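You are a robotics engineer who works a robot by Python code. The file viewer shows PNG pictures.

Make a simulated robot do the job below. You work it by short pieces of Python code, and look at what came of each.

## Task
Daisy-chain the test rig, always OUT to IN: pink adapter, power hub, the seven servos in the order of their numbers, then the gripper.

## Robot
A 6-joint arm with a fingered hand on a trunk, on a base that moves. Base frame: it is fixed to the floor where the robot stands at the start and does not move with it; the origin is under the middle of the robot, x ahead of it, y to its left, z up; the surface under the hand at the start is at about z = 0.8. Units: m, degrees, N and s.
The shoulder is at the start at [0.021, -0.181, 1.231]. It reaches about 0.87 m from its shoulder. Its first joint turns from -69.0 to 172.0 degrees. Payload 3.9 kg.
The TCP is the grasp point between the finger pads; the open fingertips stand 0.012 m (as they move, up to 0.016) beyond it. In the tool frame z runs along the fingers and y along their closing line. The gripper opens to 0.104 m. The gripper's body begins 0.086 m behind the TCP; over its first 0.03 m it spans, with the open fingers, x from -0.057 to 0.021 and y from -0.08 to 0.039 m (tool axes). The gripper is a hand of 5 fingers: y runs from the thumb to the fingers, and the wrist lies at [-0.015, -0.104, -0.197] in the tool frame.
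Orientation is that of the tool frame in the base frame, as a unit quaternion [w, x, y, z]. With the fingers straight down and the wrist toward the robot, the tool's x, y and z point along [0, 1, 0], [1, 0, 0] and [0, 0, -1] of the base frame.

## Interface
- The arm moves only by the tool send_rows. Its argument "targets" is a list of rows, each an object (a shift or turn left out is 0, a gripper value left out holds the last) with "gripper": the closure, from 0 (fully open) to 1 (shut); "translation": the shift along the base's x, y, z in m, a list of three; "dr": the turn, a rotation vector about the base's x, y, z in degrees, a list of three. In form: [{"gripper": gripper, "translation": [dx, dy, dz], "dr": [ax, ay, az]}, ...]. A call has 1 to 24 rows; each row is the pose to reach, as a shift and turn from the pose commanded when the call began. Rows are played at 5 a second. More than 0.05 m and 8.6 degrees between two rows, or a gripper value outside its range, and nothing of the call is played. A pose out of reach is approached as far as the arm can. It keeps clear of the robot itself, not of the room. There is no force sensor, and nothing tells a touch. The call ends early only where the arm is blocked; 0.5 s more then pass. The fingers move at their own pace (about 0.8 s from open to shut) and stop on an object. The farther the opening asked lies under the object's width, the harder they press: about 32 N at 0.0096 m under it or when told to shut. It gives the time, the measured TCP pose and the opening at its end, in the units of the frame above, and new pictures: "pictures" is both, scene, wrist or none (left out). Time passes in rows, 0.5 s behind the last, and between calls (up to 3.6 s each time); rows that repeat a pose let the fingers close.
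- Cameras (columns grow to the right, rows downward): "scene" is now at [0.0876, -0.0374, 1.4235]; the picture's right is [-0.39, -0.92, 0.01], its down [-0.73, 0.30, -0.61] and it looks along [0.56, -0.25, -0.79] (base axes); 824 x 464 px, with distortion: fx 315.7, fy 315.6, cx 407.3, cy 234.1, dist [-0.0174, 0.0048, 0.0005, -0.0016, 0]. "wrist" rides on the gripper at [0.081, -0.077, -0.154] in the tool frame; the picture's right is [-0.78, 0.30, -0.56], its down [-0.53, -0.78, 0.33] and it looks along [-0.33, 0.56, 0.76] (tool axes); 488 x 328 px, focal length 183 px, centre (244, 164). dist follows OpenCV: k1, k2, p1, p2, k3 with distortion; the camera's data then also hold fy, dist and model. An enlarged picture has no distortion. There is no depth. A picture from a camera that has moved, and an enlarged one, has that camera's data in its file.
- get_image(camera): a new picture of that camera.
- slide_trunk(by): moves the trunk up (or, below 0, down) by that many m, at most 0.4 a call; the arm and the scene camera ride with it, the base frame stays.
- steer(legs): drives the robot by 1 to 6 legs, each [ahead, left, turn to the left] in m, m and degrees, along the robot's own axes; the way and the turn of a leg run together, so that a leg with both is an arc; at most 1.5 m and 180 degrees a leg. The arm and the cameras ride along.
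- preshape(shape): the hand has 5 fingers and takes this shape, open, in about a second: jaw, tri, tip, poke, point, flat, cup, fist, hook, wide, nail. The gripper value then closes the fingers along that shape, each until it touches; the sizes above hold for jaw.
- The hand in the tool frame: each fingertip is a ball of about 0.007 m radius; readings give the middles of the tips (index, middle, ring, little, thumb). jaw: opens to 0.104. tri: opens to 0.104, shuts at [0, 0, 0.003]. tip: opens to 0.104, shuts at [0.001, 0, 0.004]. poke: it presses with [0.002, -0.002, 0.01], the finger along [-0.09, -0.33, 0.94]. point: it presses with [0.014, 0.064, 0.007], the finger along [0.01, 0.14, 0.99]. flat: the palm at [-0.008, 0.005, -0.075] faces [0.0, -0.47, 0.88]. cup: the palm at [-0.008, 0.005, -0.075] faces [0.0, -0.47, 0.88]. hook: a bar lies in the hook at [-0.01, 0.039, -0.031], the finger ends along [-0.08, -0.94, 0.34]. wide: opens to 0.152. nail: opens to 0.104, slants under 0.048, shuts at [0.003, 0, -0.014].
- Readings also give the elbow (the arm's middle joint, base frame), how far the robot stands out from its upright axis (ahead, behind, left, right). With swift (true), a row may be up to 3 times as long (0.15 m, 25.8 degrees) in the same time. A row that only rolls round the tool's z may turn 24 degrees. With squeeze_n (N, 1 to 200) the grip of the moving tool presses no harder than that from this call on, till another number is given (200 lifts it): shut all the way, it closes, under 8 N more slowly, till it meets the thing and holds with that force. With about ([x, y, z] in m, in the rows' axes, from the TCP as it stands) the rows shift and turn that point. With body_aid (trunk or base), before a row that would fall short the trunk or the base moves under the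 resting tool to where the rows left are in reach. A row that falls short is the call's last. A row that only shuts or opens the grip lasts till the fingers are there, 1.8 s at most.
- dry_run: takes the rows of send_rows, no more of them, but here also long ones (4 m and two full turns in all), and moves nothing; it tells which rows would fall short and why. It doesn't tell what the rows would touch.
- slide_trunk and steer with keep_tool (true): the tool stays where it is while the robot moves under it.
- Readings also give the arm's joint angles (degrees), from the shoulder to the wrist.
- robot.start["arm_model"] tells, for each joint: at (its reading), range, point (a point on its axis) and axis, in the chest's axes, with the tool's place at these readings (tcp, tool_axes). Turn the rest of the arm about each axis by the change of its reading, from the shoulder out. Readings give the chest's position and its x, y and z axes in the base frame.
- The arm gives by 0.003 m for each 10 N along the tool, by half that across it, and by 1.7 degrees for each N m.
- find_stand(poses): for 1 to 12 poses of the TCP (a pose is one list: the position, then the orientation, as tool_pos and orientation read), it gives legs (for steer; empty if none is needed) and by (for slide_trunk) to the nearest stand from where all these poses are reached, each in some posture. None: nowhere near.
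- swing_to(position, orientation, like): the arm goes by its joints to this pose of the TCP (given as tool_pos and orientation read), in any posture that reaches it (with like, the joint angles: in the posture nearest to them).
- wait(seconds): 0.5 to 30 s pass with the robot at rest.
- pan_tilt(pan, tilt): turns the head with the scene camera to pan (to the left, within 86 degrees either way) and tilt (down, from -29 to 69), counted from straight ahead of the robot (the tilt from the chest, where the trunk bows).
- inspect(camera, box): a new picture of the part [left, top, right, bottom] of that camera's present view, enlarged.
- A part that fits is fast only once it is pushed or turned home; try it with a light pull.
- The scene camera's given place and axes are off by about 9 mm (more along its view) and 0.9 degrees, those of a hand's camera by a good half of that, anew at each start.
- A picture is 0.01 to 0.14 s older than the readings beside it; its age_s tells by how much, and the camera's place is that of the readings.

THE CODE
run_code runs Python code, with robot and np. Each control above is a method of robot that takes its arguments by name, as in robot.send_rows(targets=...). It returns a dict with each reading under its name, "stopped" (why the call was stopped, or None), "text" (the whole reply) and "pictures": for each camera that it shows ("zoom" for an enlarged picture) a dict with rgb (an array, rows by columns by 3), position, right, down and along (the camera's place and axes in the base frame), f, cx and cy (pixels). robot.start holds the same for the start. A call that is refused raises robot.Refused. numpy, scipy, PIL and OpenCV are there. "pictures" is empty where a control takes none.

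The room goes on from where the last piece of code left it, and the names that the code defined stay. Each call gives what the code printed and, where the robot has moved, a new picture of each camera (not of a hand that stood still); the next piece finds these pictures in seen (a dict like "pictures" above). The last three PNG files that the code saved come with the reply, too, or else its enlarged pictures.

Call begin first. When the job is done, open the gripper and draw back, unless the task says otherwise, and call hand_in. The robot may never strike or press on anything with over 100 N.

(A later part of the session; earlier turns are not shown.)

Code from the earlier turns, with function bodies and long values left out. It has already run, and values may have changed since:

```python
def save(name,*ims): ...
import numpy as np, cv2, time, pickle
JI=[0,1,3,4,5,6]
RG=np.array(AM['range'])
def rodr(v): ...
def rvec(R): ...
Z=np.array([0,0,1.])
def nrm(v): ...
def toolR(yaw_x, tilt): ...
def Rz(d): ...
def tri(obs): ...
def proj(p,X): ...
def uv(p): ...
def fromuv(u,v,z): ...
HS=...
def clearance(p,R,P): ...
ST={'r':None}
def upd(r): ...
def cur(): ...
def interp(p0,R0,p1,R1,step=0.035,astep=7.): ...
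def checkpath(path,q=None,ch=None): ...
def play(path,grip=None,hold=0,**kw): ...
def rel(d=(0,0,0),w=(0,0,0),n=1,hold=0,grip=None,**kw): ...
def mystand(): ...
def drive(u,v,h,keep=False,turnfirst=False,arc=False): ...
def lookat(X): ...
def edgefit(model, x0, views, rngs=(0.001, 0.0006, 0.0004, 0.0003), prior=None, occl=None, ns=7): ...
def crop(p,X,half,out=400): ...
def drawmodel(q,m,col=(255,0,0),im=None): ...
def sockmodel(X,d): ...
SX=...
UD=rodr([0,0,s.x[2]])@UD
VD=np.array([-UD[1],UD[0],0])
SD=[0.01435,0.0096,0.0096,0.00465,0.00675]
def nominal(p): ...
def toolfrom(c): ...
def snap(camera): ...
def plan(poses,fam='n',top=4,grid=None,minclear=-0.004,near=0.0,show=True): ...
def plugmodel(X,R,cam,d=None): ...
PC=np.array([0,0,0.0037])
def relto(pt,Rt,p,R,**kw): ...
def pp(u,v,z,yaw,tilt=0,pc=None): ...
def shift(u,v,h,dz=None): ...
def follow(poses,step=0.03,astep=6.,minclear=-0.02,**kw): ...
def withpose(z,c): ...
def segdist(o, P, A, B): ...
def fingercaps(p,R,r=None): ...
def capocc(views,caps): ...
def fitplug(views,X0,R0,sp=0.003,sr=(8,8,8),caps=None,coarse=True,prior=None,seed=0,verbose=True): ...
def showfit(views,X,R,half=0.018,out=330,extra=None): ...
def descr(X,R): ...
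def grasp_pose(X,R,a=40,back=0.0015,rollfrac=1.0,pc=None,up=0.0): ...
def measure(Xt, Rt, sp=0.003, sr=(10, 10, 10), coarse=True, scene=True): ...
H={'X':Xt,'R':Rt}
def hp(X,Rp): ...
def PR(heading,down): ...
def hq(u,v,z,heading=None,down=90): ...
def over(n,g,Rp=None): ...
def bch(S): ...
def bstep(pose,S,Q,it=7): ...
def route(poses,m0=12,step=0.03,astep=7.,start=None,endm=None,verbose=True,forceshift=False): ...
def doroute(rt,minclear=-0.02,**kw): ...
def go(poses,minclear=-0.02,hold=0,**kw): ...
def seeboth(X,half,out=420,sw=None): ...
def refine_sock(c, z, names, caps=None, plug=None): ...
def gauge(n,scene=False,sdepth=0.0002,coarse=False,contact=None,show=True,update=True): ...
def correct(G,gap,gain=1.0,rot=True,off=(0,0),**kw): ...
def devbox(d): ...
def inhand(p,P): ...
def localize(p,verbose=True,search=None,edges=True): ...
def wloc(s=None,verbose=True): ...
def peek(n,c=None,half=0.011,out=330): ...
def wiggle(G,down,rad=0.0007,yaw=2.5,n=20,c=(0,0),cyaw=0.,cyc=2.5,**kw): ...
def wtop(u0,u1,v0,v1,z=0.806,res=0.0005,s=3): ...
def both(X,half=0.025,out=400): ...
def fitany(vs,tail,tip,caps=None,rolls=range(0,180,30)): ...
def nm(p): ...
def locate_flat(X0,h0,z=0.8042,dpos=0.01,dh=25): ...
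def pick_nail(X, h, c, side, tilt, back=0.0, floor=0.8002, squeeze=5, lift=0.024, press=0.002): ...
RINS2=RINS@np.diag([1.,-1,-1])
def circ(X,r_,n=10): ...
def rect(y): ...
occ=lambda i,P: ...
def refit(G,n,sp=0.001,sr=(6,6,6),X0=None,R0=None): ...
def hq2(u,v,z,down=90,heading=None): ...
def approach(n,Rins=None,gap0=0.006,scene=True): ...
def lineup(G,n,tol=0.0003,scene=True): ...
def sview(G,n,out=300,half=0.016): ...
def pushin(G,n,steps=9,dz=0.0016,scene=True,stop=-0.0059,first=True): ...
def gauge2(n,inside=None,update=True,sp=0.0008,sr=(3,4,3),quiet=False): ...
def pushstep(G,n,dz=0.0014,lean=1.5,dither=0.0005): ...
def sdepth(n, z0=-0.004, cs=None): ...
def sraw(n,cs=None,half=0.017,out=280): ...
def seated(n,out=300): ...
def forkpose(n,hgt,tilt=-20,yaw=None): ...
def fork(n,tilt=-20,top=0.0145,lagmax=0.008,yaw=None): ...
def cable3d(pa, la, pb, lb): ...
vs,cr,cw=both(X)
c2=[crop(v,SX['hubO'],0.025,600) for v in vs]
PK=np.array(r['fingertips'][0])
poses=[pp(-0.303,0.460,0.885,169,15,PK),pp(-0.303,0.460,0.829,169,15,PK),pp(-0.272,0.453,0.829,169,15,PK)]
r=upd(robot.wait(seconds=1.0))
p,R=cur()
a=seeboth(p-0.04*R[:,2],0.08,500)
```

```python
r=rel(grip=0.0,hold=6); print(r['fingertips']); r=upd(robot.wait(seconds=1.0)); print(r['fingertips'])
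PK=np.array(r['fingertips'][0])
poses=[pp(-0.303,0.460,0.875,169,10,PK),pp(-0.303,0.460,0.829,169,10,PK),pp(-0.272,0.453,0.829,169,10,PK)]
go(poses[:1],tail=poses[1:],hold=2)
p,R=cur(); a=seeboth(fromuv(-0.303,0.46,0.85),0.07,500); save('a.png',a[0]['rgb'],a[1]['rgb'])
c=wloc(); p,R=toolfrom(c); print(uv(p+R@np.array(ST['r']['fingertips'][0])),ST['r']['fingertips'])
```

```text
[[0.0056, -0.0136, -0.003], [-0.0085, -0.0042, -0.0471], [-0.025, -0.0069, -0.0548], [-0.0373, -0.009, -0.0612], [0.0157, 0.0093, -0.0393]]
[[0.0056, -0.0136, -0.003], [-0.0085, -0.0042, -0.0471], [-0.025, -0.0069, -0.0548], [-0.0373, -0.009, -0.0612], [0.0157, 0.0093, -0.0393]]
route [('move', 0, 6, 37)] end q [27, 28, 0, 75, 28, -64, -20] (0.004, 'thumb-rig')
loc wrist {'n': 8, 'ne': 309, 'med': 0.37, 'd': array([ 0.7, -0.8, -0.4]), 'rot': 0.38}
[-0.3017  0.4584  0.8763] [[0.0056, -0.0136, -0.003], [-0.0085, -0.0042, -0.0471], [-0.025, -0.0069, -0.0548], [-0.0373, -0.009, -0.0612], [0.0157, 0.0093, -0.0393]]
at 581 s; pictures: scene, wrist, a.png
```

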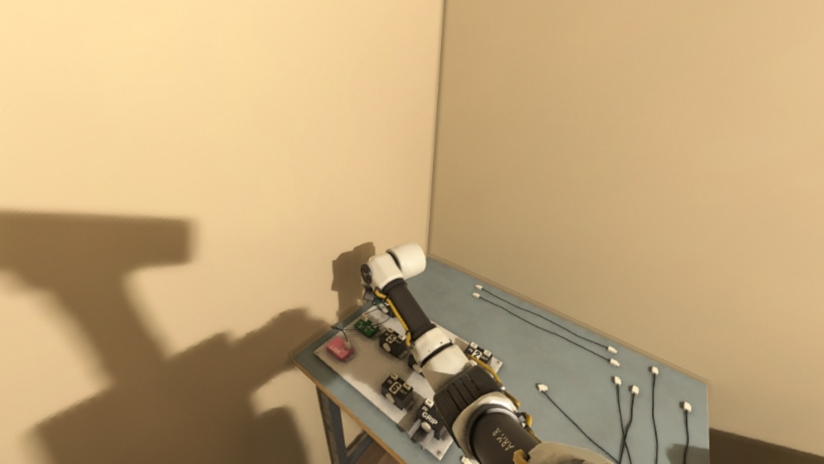

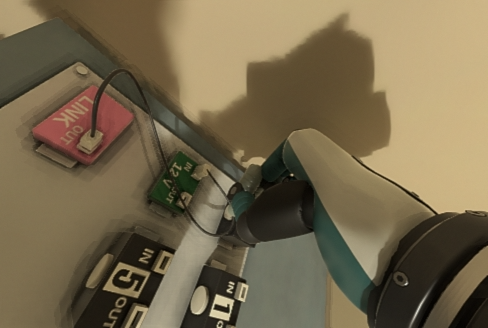

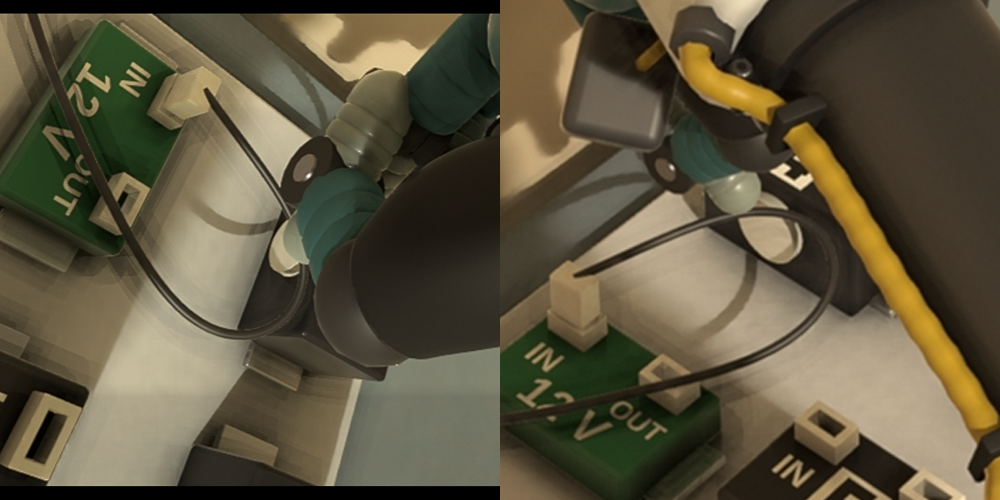

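```python
def ppk(u,v,z,Rr): return fromuv(u,v,z)-Rr@PK,Rr
Rr=rodr(-np.radians(14)*VD)@toolR(169,8); print(uv(-Rr[:,2]))
go([ppk(-0.303,0.459,0.87,Rr),ppk(-0.303,0.459,0.831,Rr)],hold=1)
a=seeboth(fromuv(-0.29,0.45,0.84),0.07,450)
follow([ppk(-0.278,0.452,0.831,Rr)],step=0.006,hold=2)
b=seeboth(fromuv(-0.29,0.45,0.84),0.07,450)
save('a.png',np.concatenate([np.concatenate([x['rgb'] for x in y],1) for y in (a,b)],0))
```

```text
[-0.2402 -0.1392  0.9607]
route [('move', 0, 4, 38)] end q [50, 21, 0, 44, 18, -70, -29] (-0.001, 'index-rig')
at 585 s; pictures: scene, wrist, a.png
```

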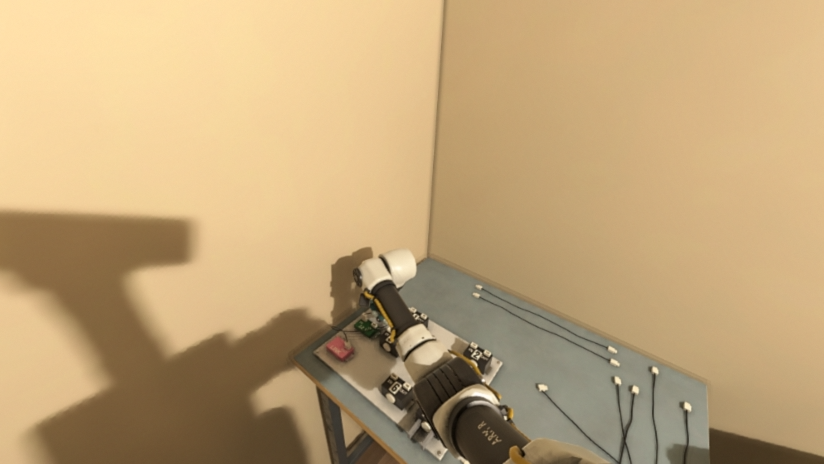

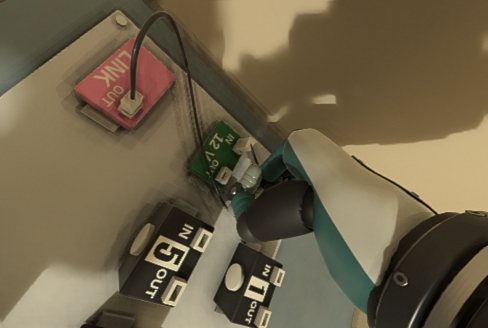

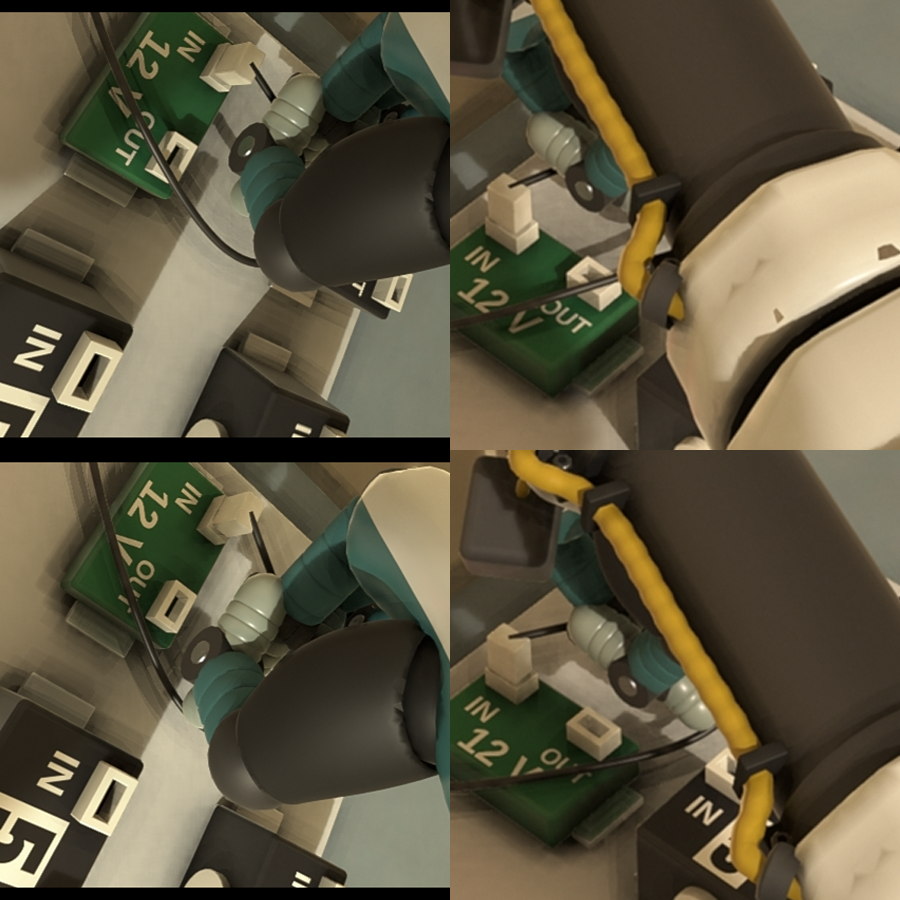

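```python
follow([ppk(-0.290,0.456,0.832,Rr),ppk(-0.292,0.456,0.90,Rr)],step=0.012,hold=1)
a=seeboth(fromuv(-0.30,0.44,0.83),0.08,500)
go([ppk(-0.2,0.44,0.98,toolR(169,0))])
r=upd(robot.preshape(shape='tip')); r=rel(grip=0.7,hold=6); print(r['fingertips'],r['grip_width'])
save('a.png',a[0]['rgb'],seeboth(fromuv(-0.30,0.44,0.83),0.08,500)[0]['rgb'])
```

```text
route [('move', 0, 5, 31)] end q [17, 56, 0, 103, 58, -75, 3] (0.066, 'palm-lwall')
[[-0.0004, 0.0234, 0.0049], [-0.0085, -0.0042, -0.0471], [-0.025, -0.0069, -0.0548], [-0.0371, -0.007, -0.0611], [-0.0004, -0.0242, 0.0029]] 0.0278
at 593 s; pictures: scene, wrist, a.png
```

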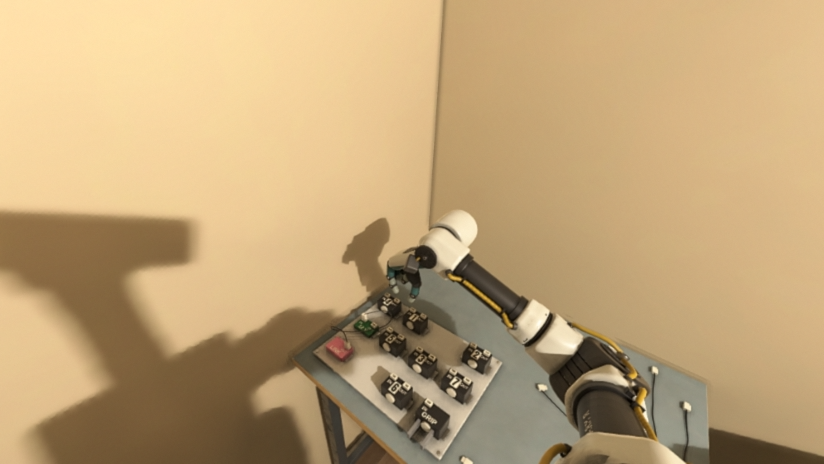

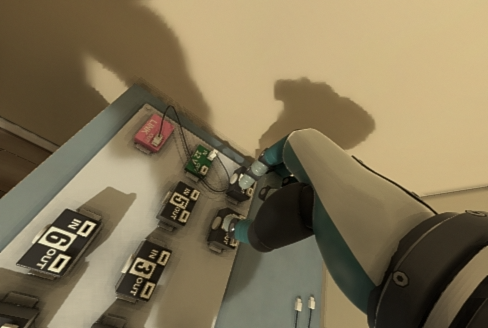

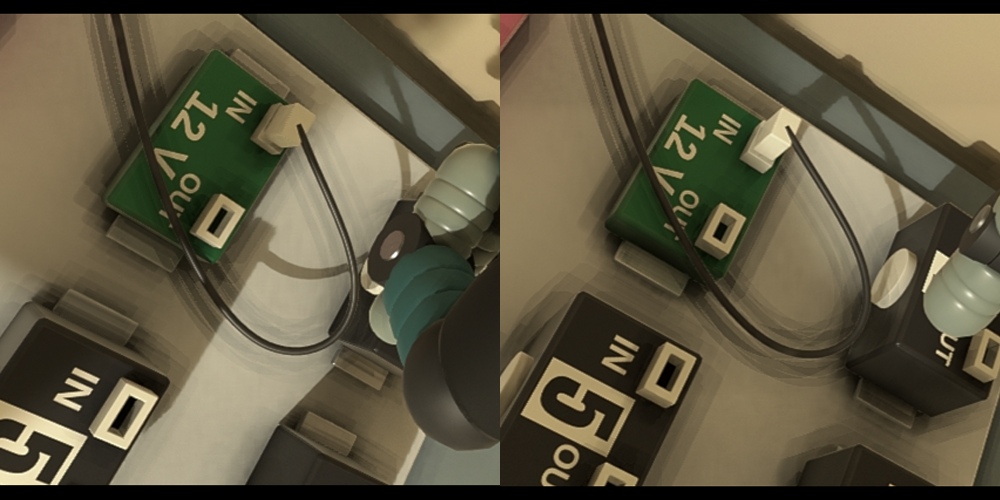

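```python
P0=pp(0.435-0.035,0.27,0.85,79,40,PC); P1=pp(0.435,0.27,0.797,79,40,PC)
rt=route([pp(0.05,0.38,0.98,130,5,PC),pp(0.3,0.29,0.93,90,25,PC),P0],tail=[P1],endm=20)
```

```text
route [('move', 0, 1, 99), ('shift', (0.2, -0.12, 30.0, 0.1)), ('move', 1, 24, 12)] end q [-35, 12, 0, 104, -45, -73, 50] (0.018, 'thumb-table')
at 593 s; pictures: none, as the robot has not moved
```

```python
_=plan([P0,P1],top=4)
_=plan([P0,P1],fam='p',top=2)
print(RG)
```

```text
feasible 400
   (34, (0.24, -0.28, 30.0, 0.1), [[-6, 17, 0, 92, -35, -81, 34], [-9, 19, 0, 83, -35, -72, 42]], (0.018, 'thumb-table'))
   (33, (0.0, -0.04, -10.0, 0.1), [[-26, 13, 0, 110, -34, -52, 10], [-25, 18, 0, 97, -36, -43, 21]], (0.018, 'thumb-table'))
   (33, (0.28, -0.28, 30.0, 0.1), [[-1, 11, 0, 88, -41, -81, 32], [-4, 14, 0, 80, -40, -73, 40]], (0.018, 'thumb-table'))
   (33, (0.16, -0.16, 20.0, 0.1), [[-23, 11, 0, 108, -42, -75, 30], [-25, 15, 0, 97, -41, -66, 40]], (0.018, 'thumb-table'))
feasible 84
   (17, (0.28, -0.12, 30.0, 0.1), [[-23, 14, 0, 126, 141, 97, -154], [-26, 18, 0, 117, 144, 90, -144]], (0.018, 'thumb-table'))
   (15, (0.32, -0.2, 30.0, 0.1), [[-8, 16, 0, 113, 144, 97, -157], [-12, 19, 0, 105, 147, 89, -149]], (0.018, 'thumb-table'))
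[[ -66.  170.]
 [ -23.  147.]
 [   0.    0.]
 [   2.  144.]
 [-164.  164.]
 [-115.  115.]
 [-172.  172.]]
at 593 s; pictures: none, as the robot has not moved
```

```python
go([pp(0.05,0.38,0.98,130,5,PC)])
shift(0.16,-0.16,22,0.1)
go([pp(0.3,0.29,0.93,90,25,PC),P0],tail=[P1],hold=2)
lookat(fromuv(0.25,0.35,0.8))
Xe=fromuv(0.435,0.27,0.797)
vs,cr,cw=both(Xe,0.04,500); save('a.png',*[c['rgb'] for c in cr])
```

```text
route [('move', 0, 1, 99), ('shift', (0.2, -0.16, 40.0, 0.1)), ('move', 1, 10, 26)] end q [8, 21, 0, 117, 14, -87, 7] (0.155, 'thumb-rig')
stand (0.199, -0.158, 40.9) 0.1 tool moved mm [-1.5  3.6  0.2] J [54.2, 5.5, 0.0, 48.2, 26.1, -73.0, -39.8]
stand (0.156, -0.161, 21.3) 0.1 tool moved mm [ 0.  -1.6 -0.1] J [20.3, -3.8, 0.0, 107.0, 3.3, -90.8, -18.9]
route [('move', 0, 14, 17)] end q [-26, 17, 0, 98, -40, -67, 42] (0.018, 'thumb-table')
off target [-0.2167  0.0617  0.1059] [24.5692  3.6781 29.1652] 
loc [(8, 0.18), (27, 0.07)]
at 610 s; pictures: scene, wrist, a.png
```

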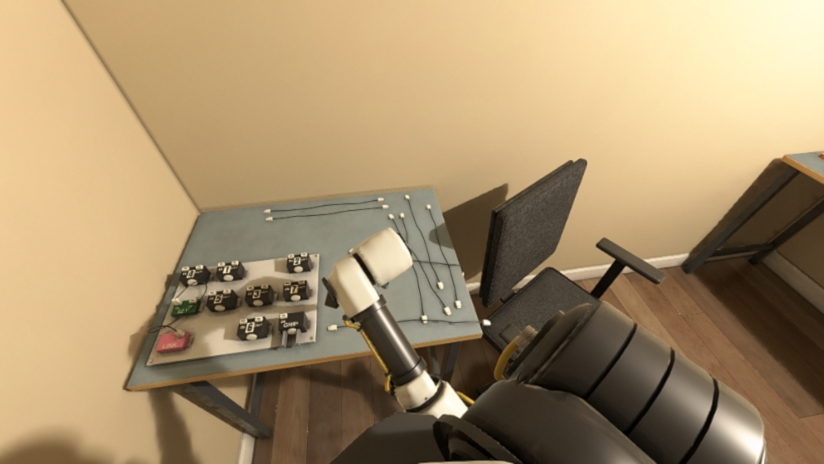

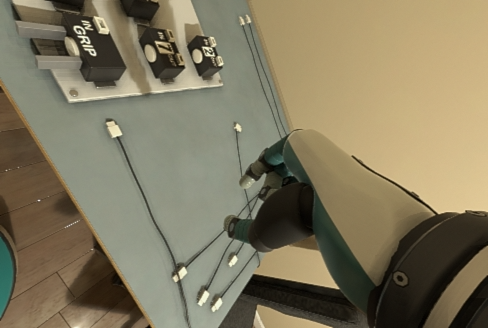

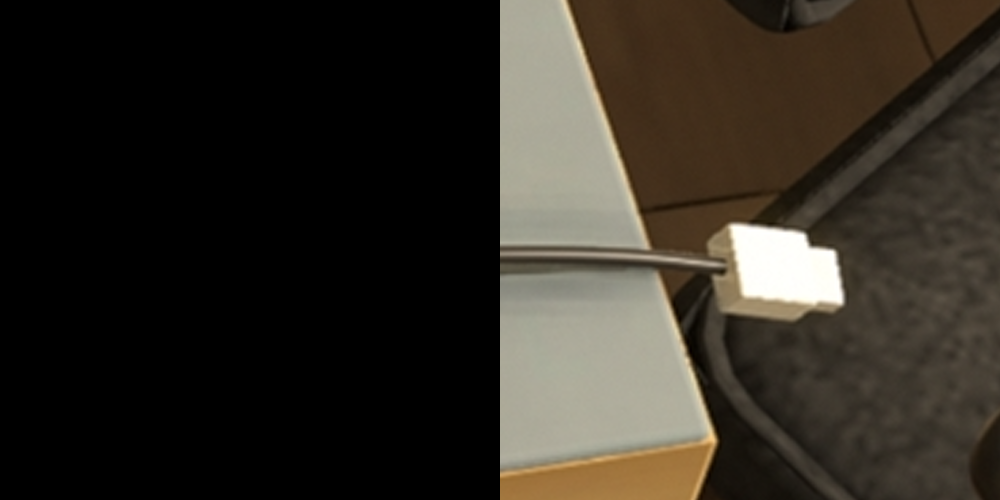

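```python
def dry(poses,step=0.04):
    p0,R0=cur(); path=[]; a=(p0,R0)
    for b in poses: path+=interp(a[0],a[1],b[0],b[1],step,8); a=b
    if len(path)>24: path=[path[int(i)] for i in np.linspace(0,len(path)-1,24)]
    return robot.dry_run(targets=[{'translation':(p-p0).tolist(),'dr':np.degrees(rvec(R@R0.T)).tolist()} for p,R in path])['text']
print(ST['r']['joint angles'],uv(cur()[0]))
print(dry([pp(0.3,0.29,0.93,90,25,PC),P0,P1]))
```

```text
[1.7, -1.4, 0.0, 122.2, -15.0, -88.1, -7.8] [0.1807 0.3318 0.9587]
would fall short: row 1, 2, 3, 4, 5, 6, 7, 8, 9, 10 (row 1: the arm would meet the robot's body; short by 0.029 m and 5.0 degrees; another posture of the arm reaches the last pose; with body_aid the robot looks for a place from which the rows are in reach)
fingertips at the last pose, as now bent (base frame): [[0.207, -0.483, 0.796], [0.185, -0.452, 0.841], [0.181, -0.459, 0.857], [0.179, -0.464, 0.869], [0.161, -0.474, 0.796]]
at 610 s; pictures: scene, wrist
```

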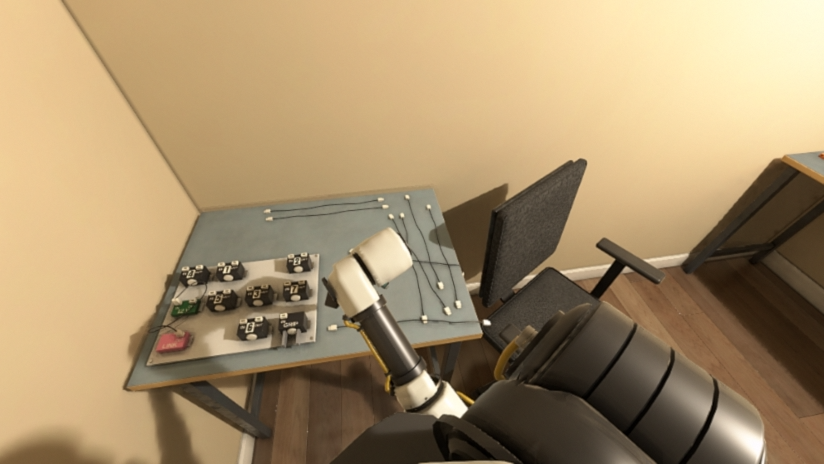

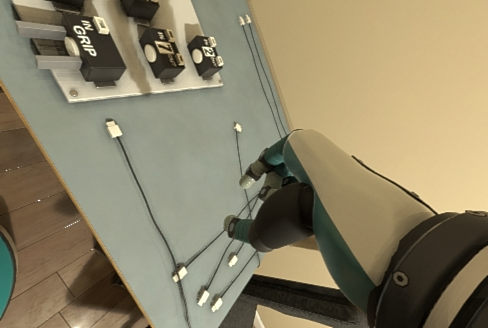

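```python
src='''
def bmargin(Q): return np.minimum(np.minimum((Q[:,JI]-RG[JI,0]).min(1),(RG[JI,1]-Q[:,JI]).min(1)),2.5*(Q[:,1]+3+0.2*np.maximum(Q[:,0],0)))
def margin(q): return bmargin(np.array(q,float)[None])[0]
def follow(poses,step=0.03,astep=6.,minclear=-0.02,**kw):
    path=[]; a=cur()
    for b in poses: path+=interp(a[0],a[1],b[0],b[1],step,astep); a=b
    c=checkpath(path)
    if not c['ok'] or c['clear'][0]<minclear or c['jump']>45: raise RuntimeError(str(c))
    r=play(path,**kw); p1,R1=cur(); p,R=poses[-1]; e=np.linalg.norm(p1-p); w=np.degrees(np.linalg.norm(rvec(R1@R.T)))
    if e>0.005 or w>2: print('off target',uv(p1-p),np.degrees(rvec(R1@R.T)),r['text'].split('t: ')[0][:200])
    if e>0.015 or w>6: raise RuntimeError('fell short '+str(r['joint angles']))
    return r
'''
open('lib18.py','w').write(src); exec(src)
shift(0.10,-0.12,0,0.1)
rt=route([pp(0.3,0.29,0.93,90,25,PC),P0],tail=[P1],endm=20); print(dry([pp(0.3,0.29,0.93,90,25,PC),P0,P1]))
```

```text
Traceback (most recent call last):
  File "code134", line 15, in <module>
    shift(0.10,-0.12,0,0.1)
    ~~~~~^^^^^^^^^^^^^^^^^^
AssertionError
at 610 s; pictures: none, as the robot has not moved
```

```python
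PM=pp(0.3,0.29,0.93,90,25,PC)
_=plan([cur(),PM,P0,P1],top=4)
rt=route([PM,P0],tail=[P1],endm=20,m0=15)
```

```text
feasible 81
   (28, (0.24, -0.28, 30.0, 0.1), [[17, 10, 0, 99, -8, -83, 4], [2, 15, 0, 107, -22, -86, 21], [-6, 17, 0, 92, -35, -81, 34], [-9, 19, 0, 83, -35, -72, 42]], (0.018, 'thumb-table'))
   (27, (0.24, -0.24, 30.0, 0.1), [[12, 6, 0, 106, -13, -86, 3], [-3, 11, 0, 113, -27, -88, 20], [-11, 14, 0, 98, -39, -82, 35], [-14, 16, 0, 89, -38, -74, 43]], (0.018, 'thumb-table'))
   (27, (0.28, -0.28, 30.0, 0.1), [[22, 4, 0, 93, -14, -82, 3], [7, 8, 0, 102, -29, -85, 18], [-1, 11, 0, 88, -41, -81, 32], [-4, 14, 0, 80, -40, -73, 40]], (0.018, 'thumb-table'))
   (26, (0.2, -0.24, 30.0, 0.1), [[7, 14, 0, 111, -6, -86, 7], [-10, 20, 0, 117, -19, -88, 26], [-17, 20, 0, 101, -33, -82, 38], [-19, 22, 0, 91, -33, -72, 46]], (0.018, 'thumb-table'))
route [('move', 0, 10, 17)] end q [-26, 17, 0, 98, -40, -67, 42] (0.018, 'thumb-table')
at 610 s; pictures: none, as the robot has not moved
```

```python
src=src.replace("2.5*(Q[:,1]+3+0.2*np.maximum(Q[:,0],0))","2.5*(Q[:,1]-2+0.4*np.clip(Q[:,0],0,50))")
open('lib18.py','w').write(src); exec(src)
r=drive(0.21,-0.24,30,keep=True,arc=True); print(mystand(),r['joint angles'])
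print(dry([PM,P0,P1])[:300])
go([PM,P0],tail=[P1],hold=2)
lookat(fromuv(0.2,0.35,0.8))
vs,cr,cw=both(Xe,0.04,500); save('a.png',*[c['rgb'] for c in cr])
```

```text
(0.209, -0.24, 30.4) [9.4, 11.4, 0.0, 110.2, -8.3, -87.1, 5.3]
every row is in reach
fingertips at the last pose, as now bent (base frame): [[0.208, -0.482, 0.796], [0.187, -0.452, 0.841], [0.183, -0.458, 0.857], [0.181, -0.463, 0.87], [0.162, -0.473, 0.796]]
route [('move', 0, 10, 26)] end q [-19, 22, 0, 91, -33, -73, 45] (0.018, 'thumb-table')
loc [None, (27, 0.05)]
at 616 s; pictures: scene, wrist, a.png
```

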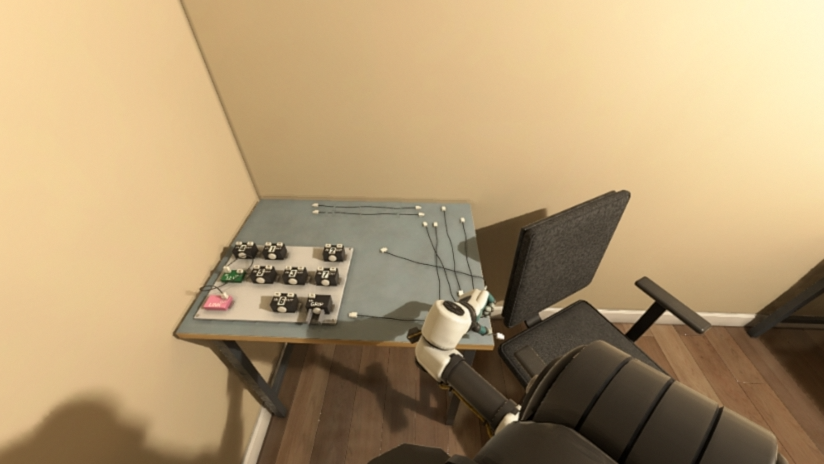

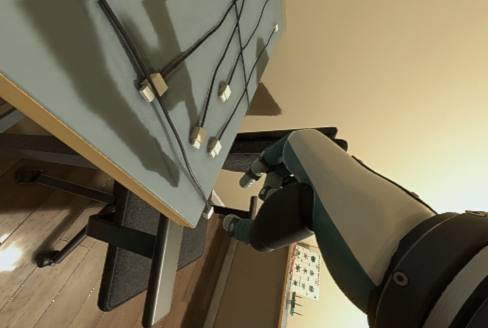

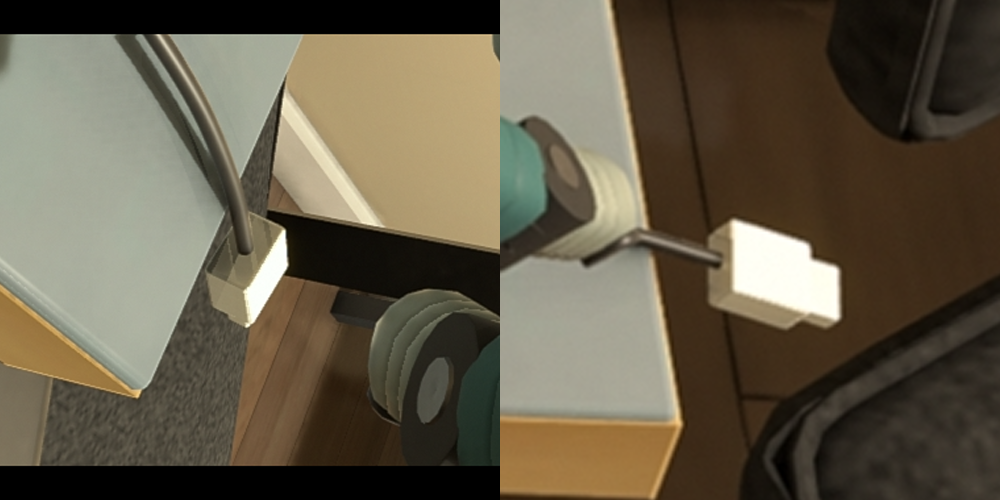

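```python
Xg,res=tri([(cr[0],250,270),(cr[1],260,273)]); print(uv(Xg),res)
X,Rp,info=fitplug(vs,Xg,PR(-108,28),sp=0.002,sr=(15,12,12)); print(descr(X,Rp))
save('a.png',showfit(vs,X,Rp,0.02,450))
```

```text
[0.4359 0.2665 0.7976] [0.0007 0.0007]
fit {'n': 140, 'vis': 180, 'inl': 128, 'med': 0.27} shift [ 0.11 -0.82 -0.38] [  6.5 -10.3   1.8] sd [0.07 0.06 0.03 0.51 0.23 0.34]
plug uv [435.7 265.7 797.2] heading -106.8 pitchdown 17.6 roll 6.6
at 616 s; pictures: a.png
```

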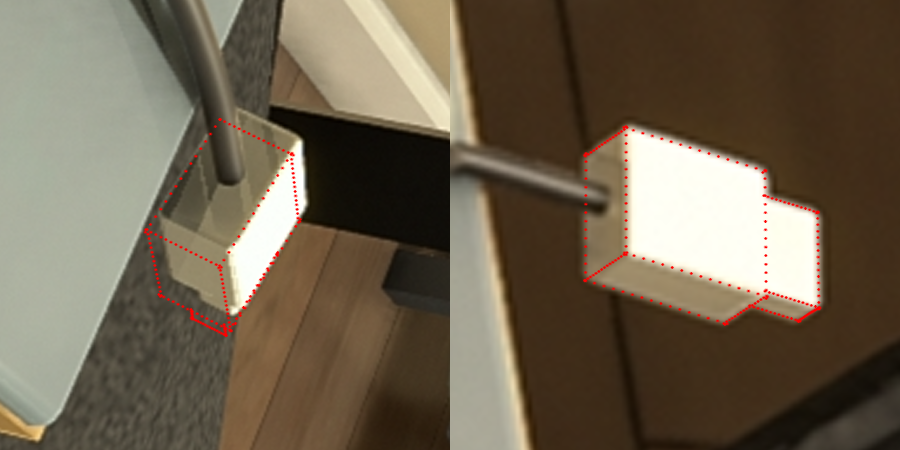

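```python
src='''
def fit2(vs,X0,R0,caps=None,sp=0.002,sr=(8,8,8),verbose=True):
    # vs=[wrist,scene]; returns the plug as the wrist camera sees it, and the offset to the scene's frame
    Xs,Rs,i1=fitplug(vs[1:],X0,R0,sp=sp,sr=sr,caps=caps,verbose=False)
    Xw,Rw,i0=fitplug(vs[:1],X0,Rs,sp=sp,sr=(1.5,1.5,1.5),caps=caps,verbose=False)
    dw=nrm(Xw-vs[0]['position']); ds=nrm(Xs-vs[1]['position']); t=np.linalg.lstsq(np.c_[dw,-ds],Xs-Xw,rcond=None)[0]; Xs=Xs+t[1]*ds; Xw=Xw+0.7*t[0]*dw
    mod=lambda y,i:plugmodel(Xw+y[:3]+(y[6:] if i else 0),Rs@rodr(y[3:6]),vs[i]['position'])
    y,info=edgefit(mod,np.r_[np.zeros(6),Xs-Xw],vs,rngs=(0.0006,0.0004,0.0003),prior=lambda y:np.r_[y[:3]/0.003,y[3:6]/0.1,y[6:]/0.0003],occl=capocc(vs,caps) if caps else None); info.pop('sd')
    X,R=Xw+y[:3],Rs@rodr(y[3:6])
    if verbose: print(descr(X,R),'off',np.round(uv(y[6:])*1000,1),info)
    return X,R,y[6:],np.concatenate([showfit(vs[:1],X,R,0.02,330),showfit(vs[1:],X+y[6:],R,0.02,330)],1)
def grasp2(X,R,a=-25,back=0.0015,up=0.0,pc=None):
    # tool +x toward the cable; a<0
    al=np.radians(-a); n,t=R[:,0],R[:,2]; z=np.cos(al)*n-np.sin(al)*t; x=-np.sin(al)*n-np.cos(al)*t
    Rt=np.stack([x,np.cross(z,x),z],1)
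    return X-back*n+up*t-Rt@(PC if pc is None else pc),Rt
'''
open('lib19.py','w').write(src); exec(src)
X,Rp,off,im=fit2(vs,X,Rp)
pg,Rg=grasp2(X,Rp,-25); print(uv(Rg.T),clearance(pg,Rg,np.array([[0,0,3.]]*6)),checkpath(interp(*cur(),pg,Rg)))
print([np.round(uv(pg+Rg@h[:3])*1000) for h in HS])
save('a.png',im)
```

```text
plug uv [435.2 267.2 797.7] heading -106.2 pitchdown 18.0 roll 6.8 off [ 0.3 -1.9  0.1] {'n': 168, 'vis': 180, 'inl': 138, 'med': 0.28}
[[-0.6659  0.1772 -0.7247]
 [ 0.1328  0.984   0.1186]
 [ 0.7341 -0.0172 -0.6788]] (0.011, 'thumb-table') {'ok': True, 'n': 2, 'q': array([-13.,  15.,   0.,  82., -48., -79.,  52.]), 'margin': np.float64(33.7), 'clear': (0.011, 'thumb-table'), 'jump': np.float64(9.6)}
[array([373., 266., 878.]), array([343., 223., 891.]), array([244., 204., 840.]), array([277., 203., 871.]), array([283., 166., 933.]), array([398., 298., 838.]), array([390., 234., 831.])]
at 616 s; pictures: a.png
```

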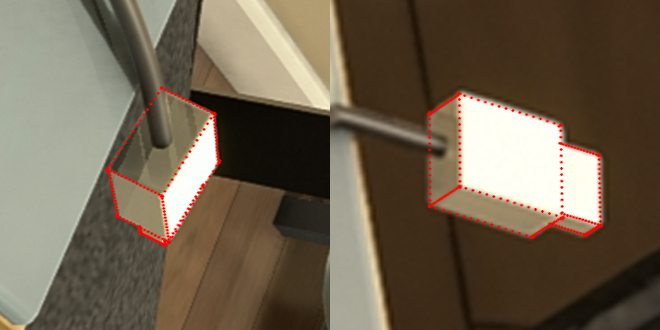

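```python
pg,Rg=grasp2(X,Rp,-27); p,R=toolfrom(cw)
relto(pg+0.014*Rp[:,2],Rg,p,R,step=0.012,hold=2)
vs,cr,cw=both(X,0.03,330); caps=fingercaps(*toolfrom(cw))
X,Rp,off,im=fit2(vs,X,Rp,caps,sp=0.0015,sr=(4,4,4))
save('a.png',im,*[c['rgb'] for c in cr])
```

```text
loc [None, (27, 0.05)]
plug uv [435.1 267.  797.9] heading -105.7 pitchdown 20.0 roll 4.4 off [ 0.3 -1.7  0.1] {'n': 148, 'vis': 174, 'inl': 114, 'med': 0.31}
at 618 s; pictures: scene, wrist, a.png
```

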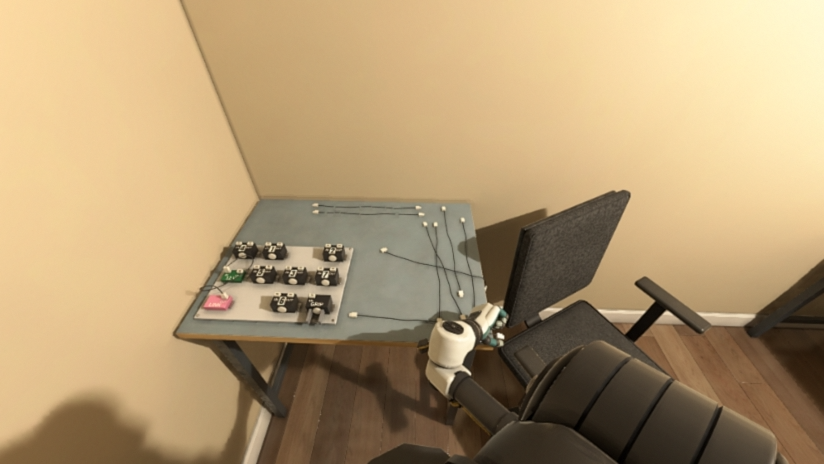

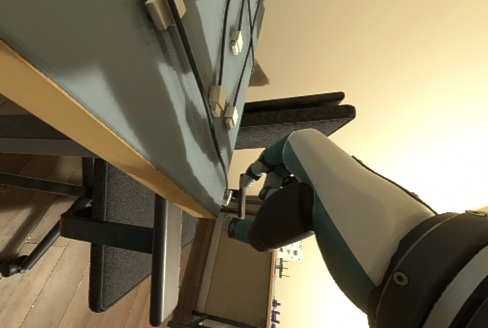

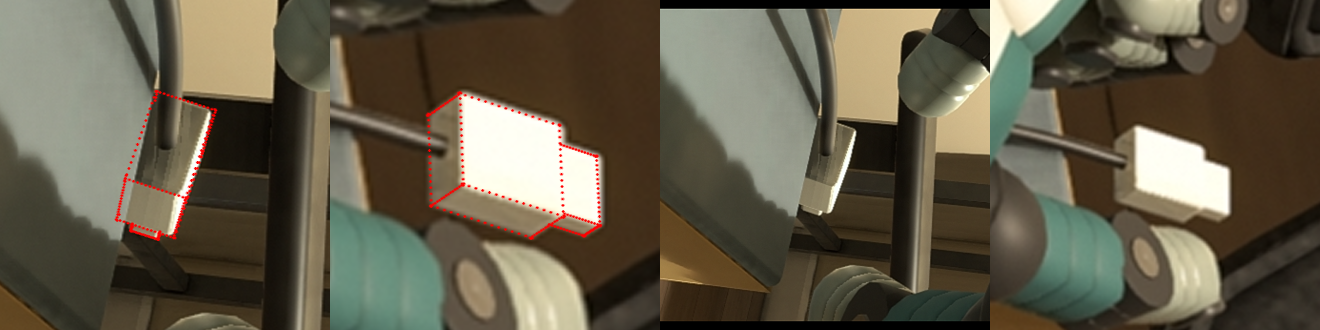

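```python
Rp=rodr(0.5*rvec(PR(-106.2,18)@rodr([np.radians(6.8),0,0])@Rp.T))@Rp
pg,Rg=grasp2(X,Rp,-27); p,R=toolfrom(cw)
relto(pg,Rg,p,R,step=0.006,hold=3,grip=0.78)
vs,cr,cw=both(X,0.03,450); p,R=toolfrom(cw); f=np.array(ST['r']['fingertips']); print(f[[0,4]],'err in plug frame',np.round(Rp.T@(p-pg)*1000,1))
def drawtips(q,p,R,off=0):
    im=q['rgb'].copy()
    for k in (0,4):
        C=p+R@np.array(ST['r']['fingertips'][k])+off; c=proj(q,C); cv2.circle(im,(int(c[0]),int(c[1])),int(0.007*q['f']/((C-q['position'])@q['along'])),(255,0,0),1)
    return im
save('a.png',drawmodel(cr[0],plugmodel(X,Rp,cr[0]['position']),im=drawtips(cr[0],p,R)),drawmodel(cr[1],plugmodel(X+off,Rp,cr[1]['position']),im=drawtips(cr[1],p,R,off)))
```

```text
loc [None, (27, 0.06)]
[[ 0.0002  0.0189  0.0045]
 [-0.0006 -0.0187  0.0038]] err in plug frame [-0.3  1.7  1.3]
at 619 s; pictures: scene, wrist, a.png
```

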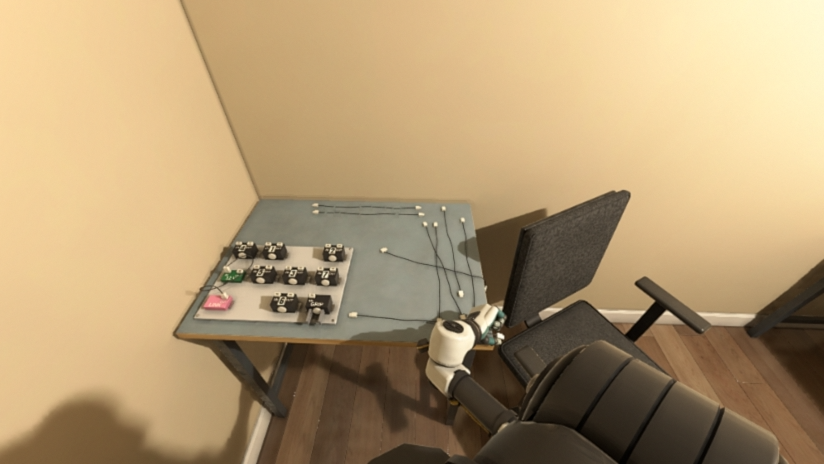

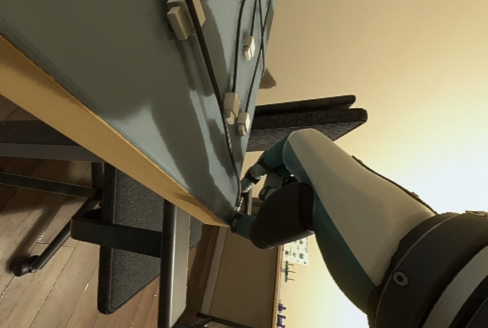

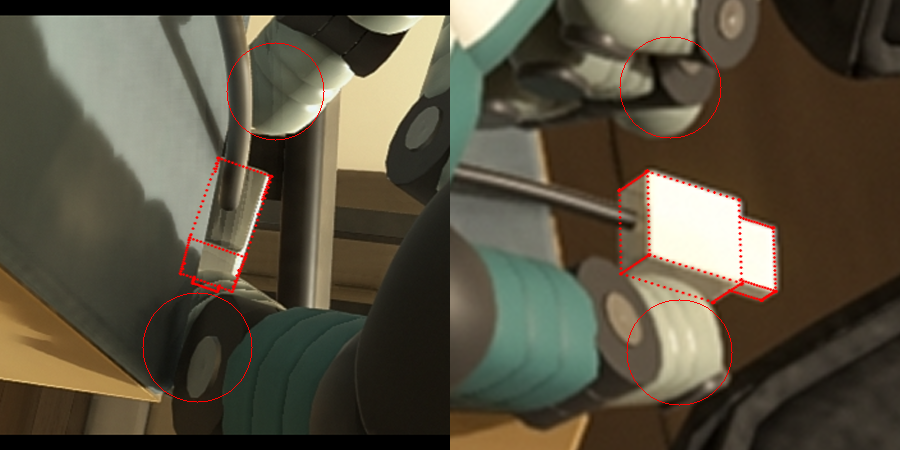

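```python
rel(pg-p,hold=2); cw=nominal(snap('wrist')); p,R=toolfrom(cw); print('err',np.round(Rp.T@(p-pg)*1000,1))
if np.abs(Rp.T@(p-pg))[2]>0.0006: rel(0.7*(pg-p),hold=2); cw=nominal(snap('wrist')); p,R=toolfrom(cw); print('err',np.round(Rp.T@(p-pg)*1000,1))
r=rel(grip=1.0,hold=4,squeeze_n=6); print(r['grip_width'],r['fingertips'][0],r['fingertips'][4])
H['X']=Rg.T@(X-pg); H['R']=Rg.T@Rp
vs,cr,cw=both(X,0.025,400); a=[c['rgb'] for c in cr]
r=rel(0.03*Z,n=4,hold=2); print(r['grip_width'],r['fingertips'][0],r['fingertips'][4])
vs,cr,cw=both(X+0.03*Z,0.025,400); save('a.png',*a,*[c['rgb'] for c in cr])
```

```text
err [0.1 1.5 1. ]
err [0.6 1.  0.9]
0.004 [0.0015, 0.0084, 0.0058] [-0.0027, -0.0131, 0.0025]
loc [None, (27, 0.05)]
0.0066 [0.001, 0.0101, 0.0034] [-0.0008, -0.0129, 0.0031]
loc [None, (27, 0.05)]
at 624 s; pictures: scene, wrist, a.png
```

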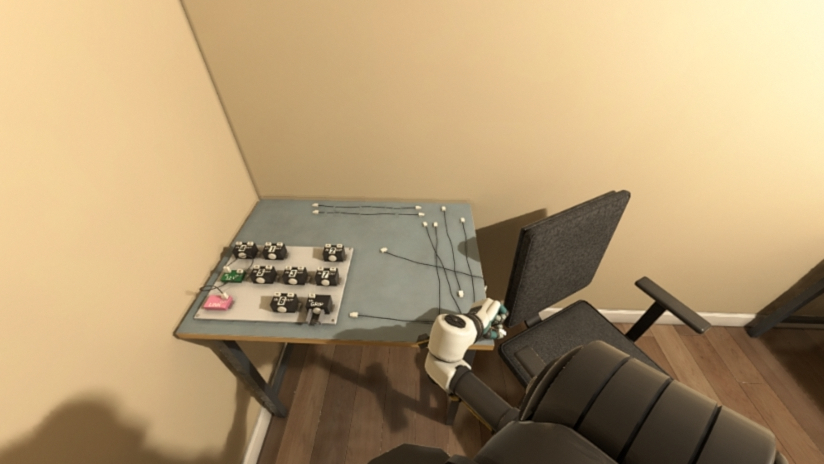

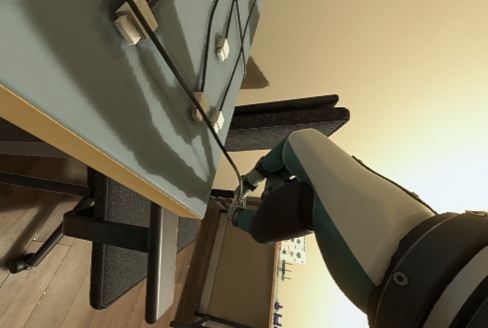

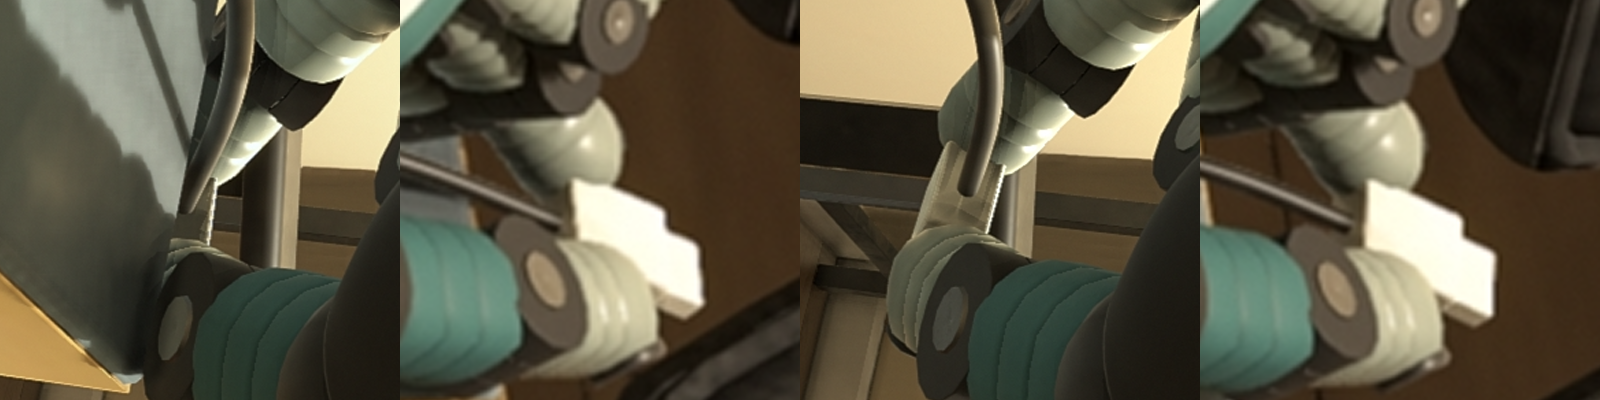

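```python
p,R=toolfrom(cw); caps=fingercaps(p,R)
X,Rp,off,im=fit2(vs,p+R@H['X'],R@H['R'],caps,sp=0.002,sr=(12,12,12))
def inhandinfo(Xt,Rt):
    f=np.array(ST['r']['fingertips'])
    print('in tool',np.round(Xt*1000,1),'a %.1f yaw %.1f roll %.1f'%(np.degrees(np.arctan2(Rt[0,0],Rt[2,0])),np.degrees(np.arcsin(Rt[1,0])),np.degrees(np.arcsin(Rt[1,2]))),'| tips in plug frame',np.round(Rt.T@(f[0]-Xt)*1000,1),np.round(Rt.T@(f[4]-Xt)*1000,1),'w',ST['r']['grip_width'])
inhandinfo(R.T@(X-p),R.T@Rp); save('a.png',im,drawtips(crop(vs[0],X,0.02,330),p,R),drawtips(crop(vs[1],X,0.02,330),p,R,off))
```

```text
plug uv [429.2 263.5 823.9] heading -112.5 pitchdown 22.4 roll 4.0 off [ 5.4 -0.7 -0. ] {'n': 87, 'vis': 104, 'inl': 69, 'med': 0.22}
in tool [ 4.  -2.9  1.7] a -24.3 yaw -6.4 roll -1.1 | tips in plug frame [ 1.4 13.3  1.8] [ 4.4 -9.5  4. ] w 0.0066
at 624 s; pictures: a.png
```

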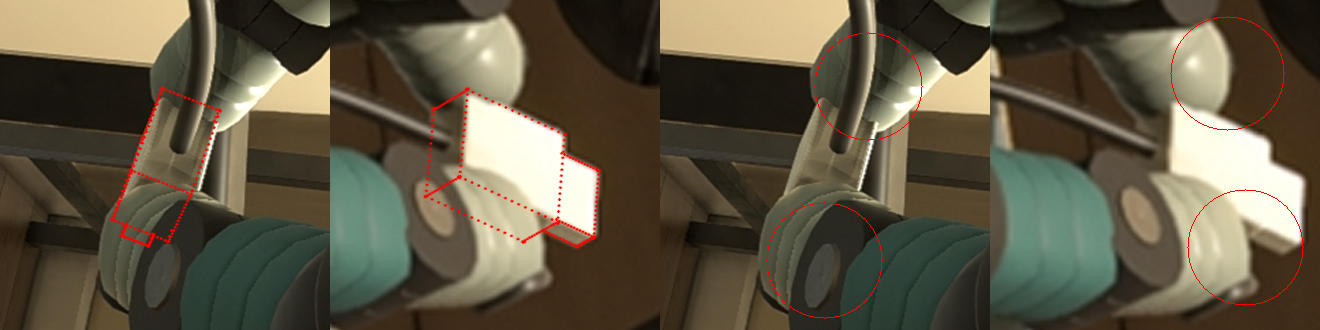

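```python
o=fromuv(0.0003,-0.0017,0.0001); v0=dict(vs[0]); v0['position']=vs[0]['position']+o; p2=p+o
X,Rp,info=fitplug([v0,vs[1]],X+off,Rp,sp=0.0008,sr=(5,5,5),caps=fingercaps(p2,R)); H['X'],H['R']=R.T@(X-p2),R.T@Rp; inhandinfo(H['X'],H['R'])
save('a.png',showfit([v0,vs[1]],X,Rp,0.02,400))
pI=over('hubO',0.0,RINS2); print(uv(pI[1].T)); _=plan([over('hubO',0.04,RINS2),over('hubO',-0.004,RINS2)],top=5,minclear=-0.03)
```

```text
fit {'n': 71, 'vis': 87, 'inl': 59, 'med': 0.21} shift [ 0.95  0.79 -1.51] [-0.1  0.1  1.1] sd [0.05 0.06 0.03 0.28 0.31 0.29]
in tool [ 1.6 -0.7  6.9] a -24.2 yaw -5.3 roll -1.0 | tips in plug frame [-3.9 10.5  1.8] [ -1.3 -12.3   3.9] w 0.0066
[[ 0.0538 -0.9116  0.4076]
 [-0.9956 -0.0175  0.0923]
 [-0.077  -0.4108 -0.9085]]
feasible 182
   (58, (0.08, -0.04, 70.0, 0.1), [[4, 46, 0, 83, 83, -56, -20], [8, 41, 0, 74, 82, -56, -28]], (0.014, 'thumb-rig'))
   (57, (0.12, -0.04, 80.0, 0.1), [[-6, 58, 0, 82, 96, -43, -19], [-1, 51, 0, 73, 94, -46, -27]], (0.014, 'thumb-rig'))
   (57, (0.2, -0.04, 80.0, 0.01), [[13, 56, 0, 81, 85, -57, -8], [15, 51, 0, 75, 83, -57, -14]], (0.014, 'thumb-rig'))
   (57, (0.16, -0.08, 80.0, 0.01), [[4, 66, 0, 79, 101, -51, -16], [8, 59, 0, 73, 96, -53, -21]], (0.014, 'thumb-rig'))
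   (56, (0.2, -0.08, 80.0, -0.08), [[17, 71, 0, 82, 99, -59, -7], [17, 66, 0, 79, 96, -58, -10]], (0.014, 'thumb-rig'))
at 624 s; pictures: a.png
```

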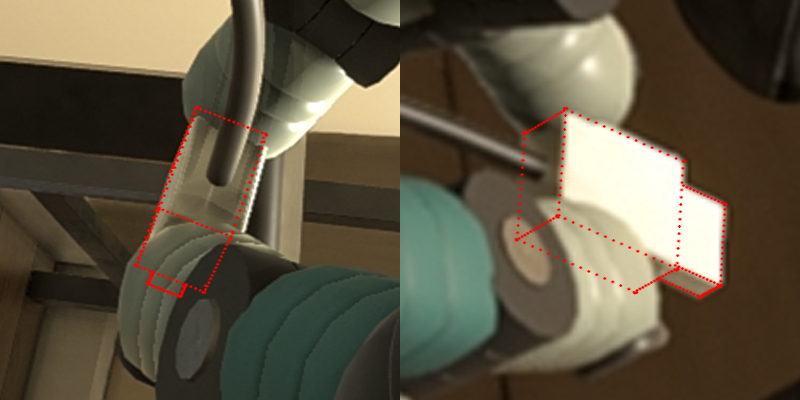

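```python
pt,Rt=hp(fromuv(0.4415,0.267,0.795),PR(-104,27)); relto(pt,Rt,p2,R,step=0.008,hold=2)
r=rel(grip=0.76,hold=4); r=rel(0.016*Z,n=3,hold=2)
X=fromuv(0.4415,0.267,0.795); vs,cr,cw=both(X,0.03,330); caps=fingercaps(*toolfrom(cw))
X,Rp,off,im=fit2(vs,X,PR(-104,27),caps,sp=0.002,sr=(10,10,10))
save('a.png',im,*[c['rgb'] for c in cr])
```

```text
loc [None, (27, 0.07)]
plug uv [443.6 266.1 791.9] heading -105.5 pitchdown 25.6 roll 1.2 off [0. 0. 0.] {'n': 62, 'vis': 78, 'inl': 45, 'med': 0.17}
at 629 s; pictures: scene, wrist, a.png
```

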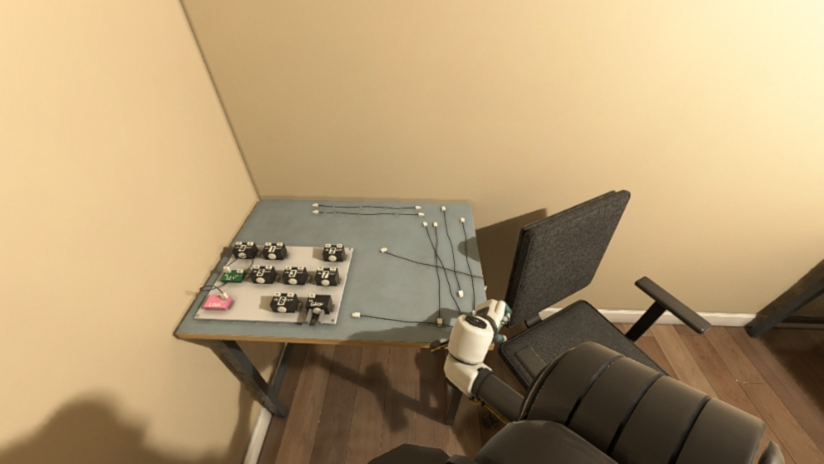

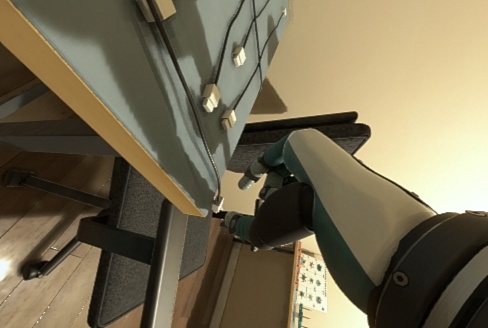

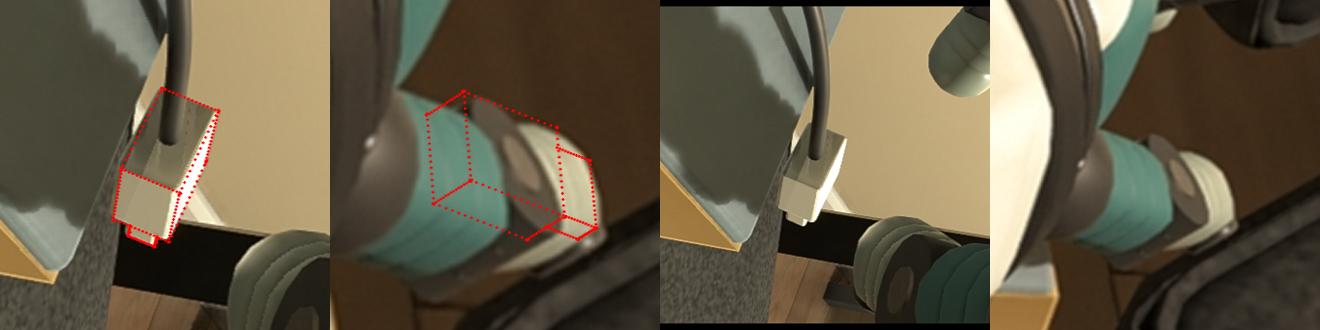

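```python
rel(-0.03*UD+0.025*Z+0.015*VD,n=3,hold=2)
vs,cr,cw=both(X,0.03,330); caps=fingercaps(*toolfrom(cw))
X,Rp,off,im=fit2(vs,X,Rp,caps,sp=0.0015,sr=(8,8,8))
save('a.png',im,*[c['rgb'] for c in cr])
```

```text
loc [None, (27, 0.06)]
plug uv [441.4 266.8 792.2] heading -105.6 pitchdown 25.1 roll 3.9 off [ 0.7 -3.1  0.2] {'n': 159, 'vis': 169, 'inl': 132, 'med': 0.25}
at 630 s; pictures: scene, wrist, a.png
```

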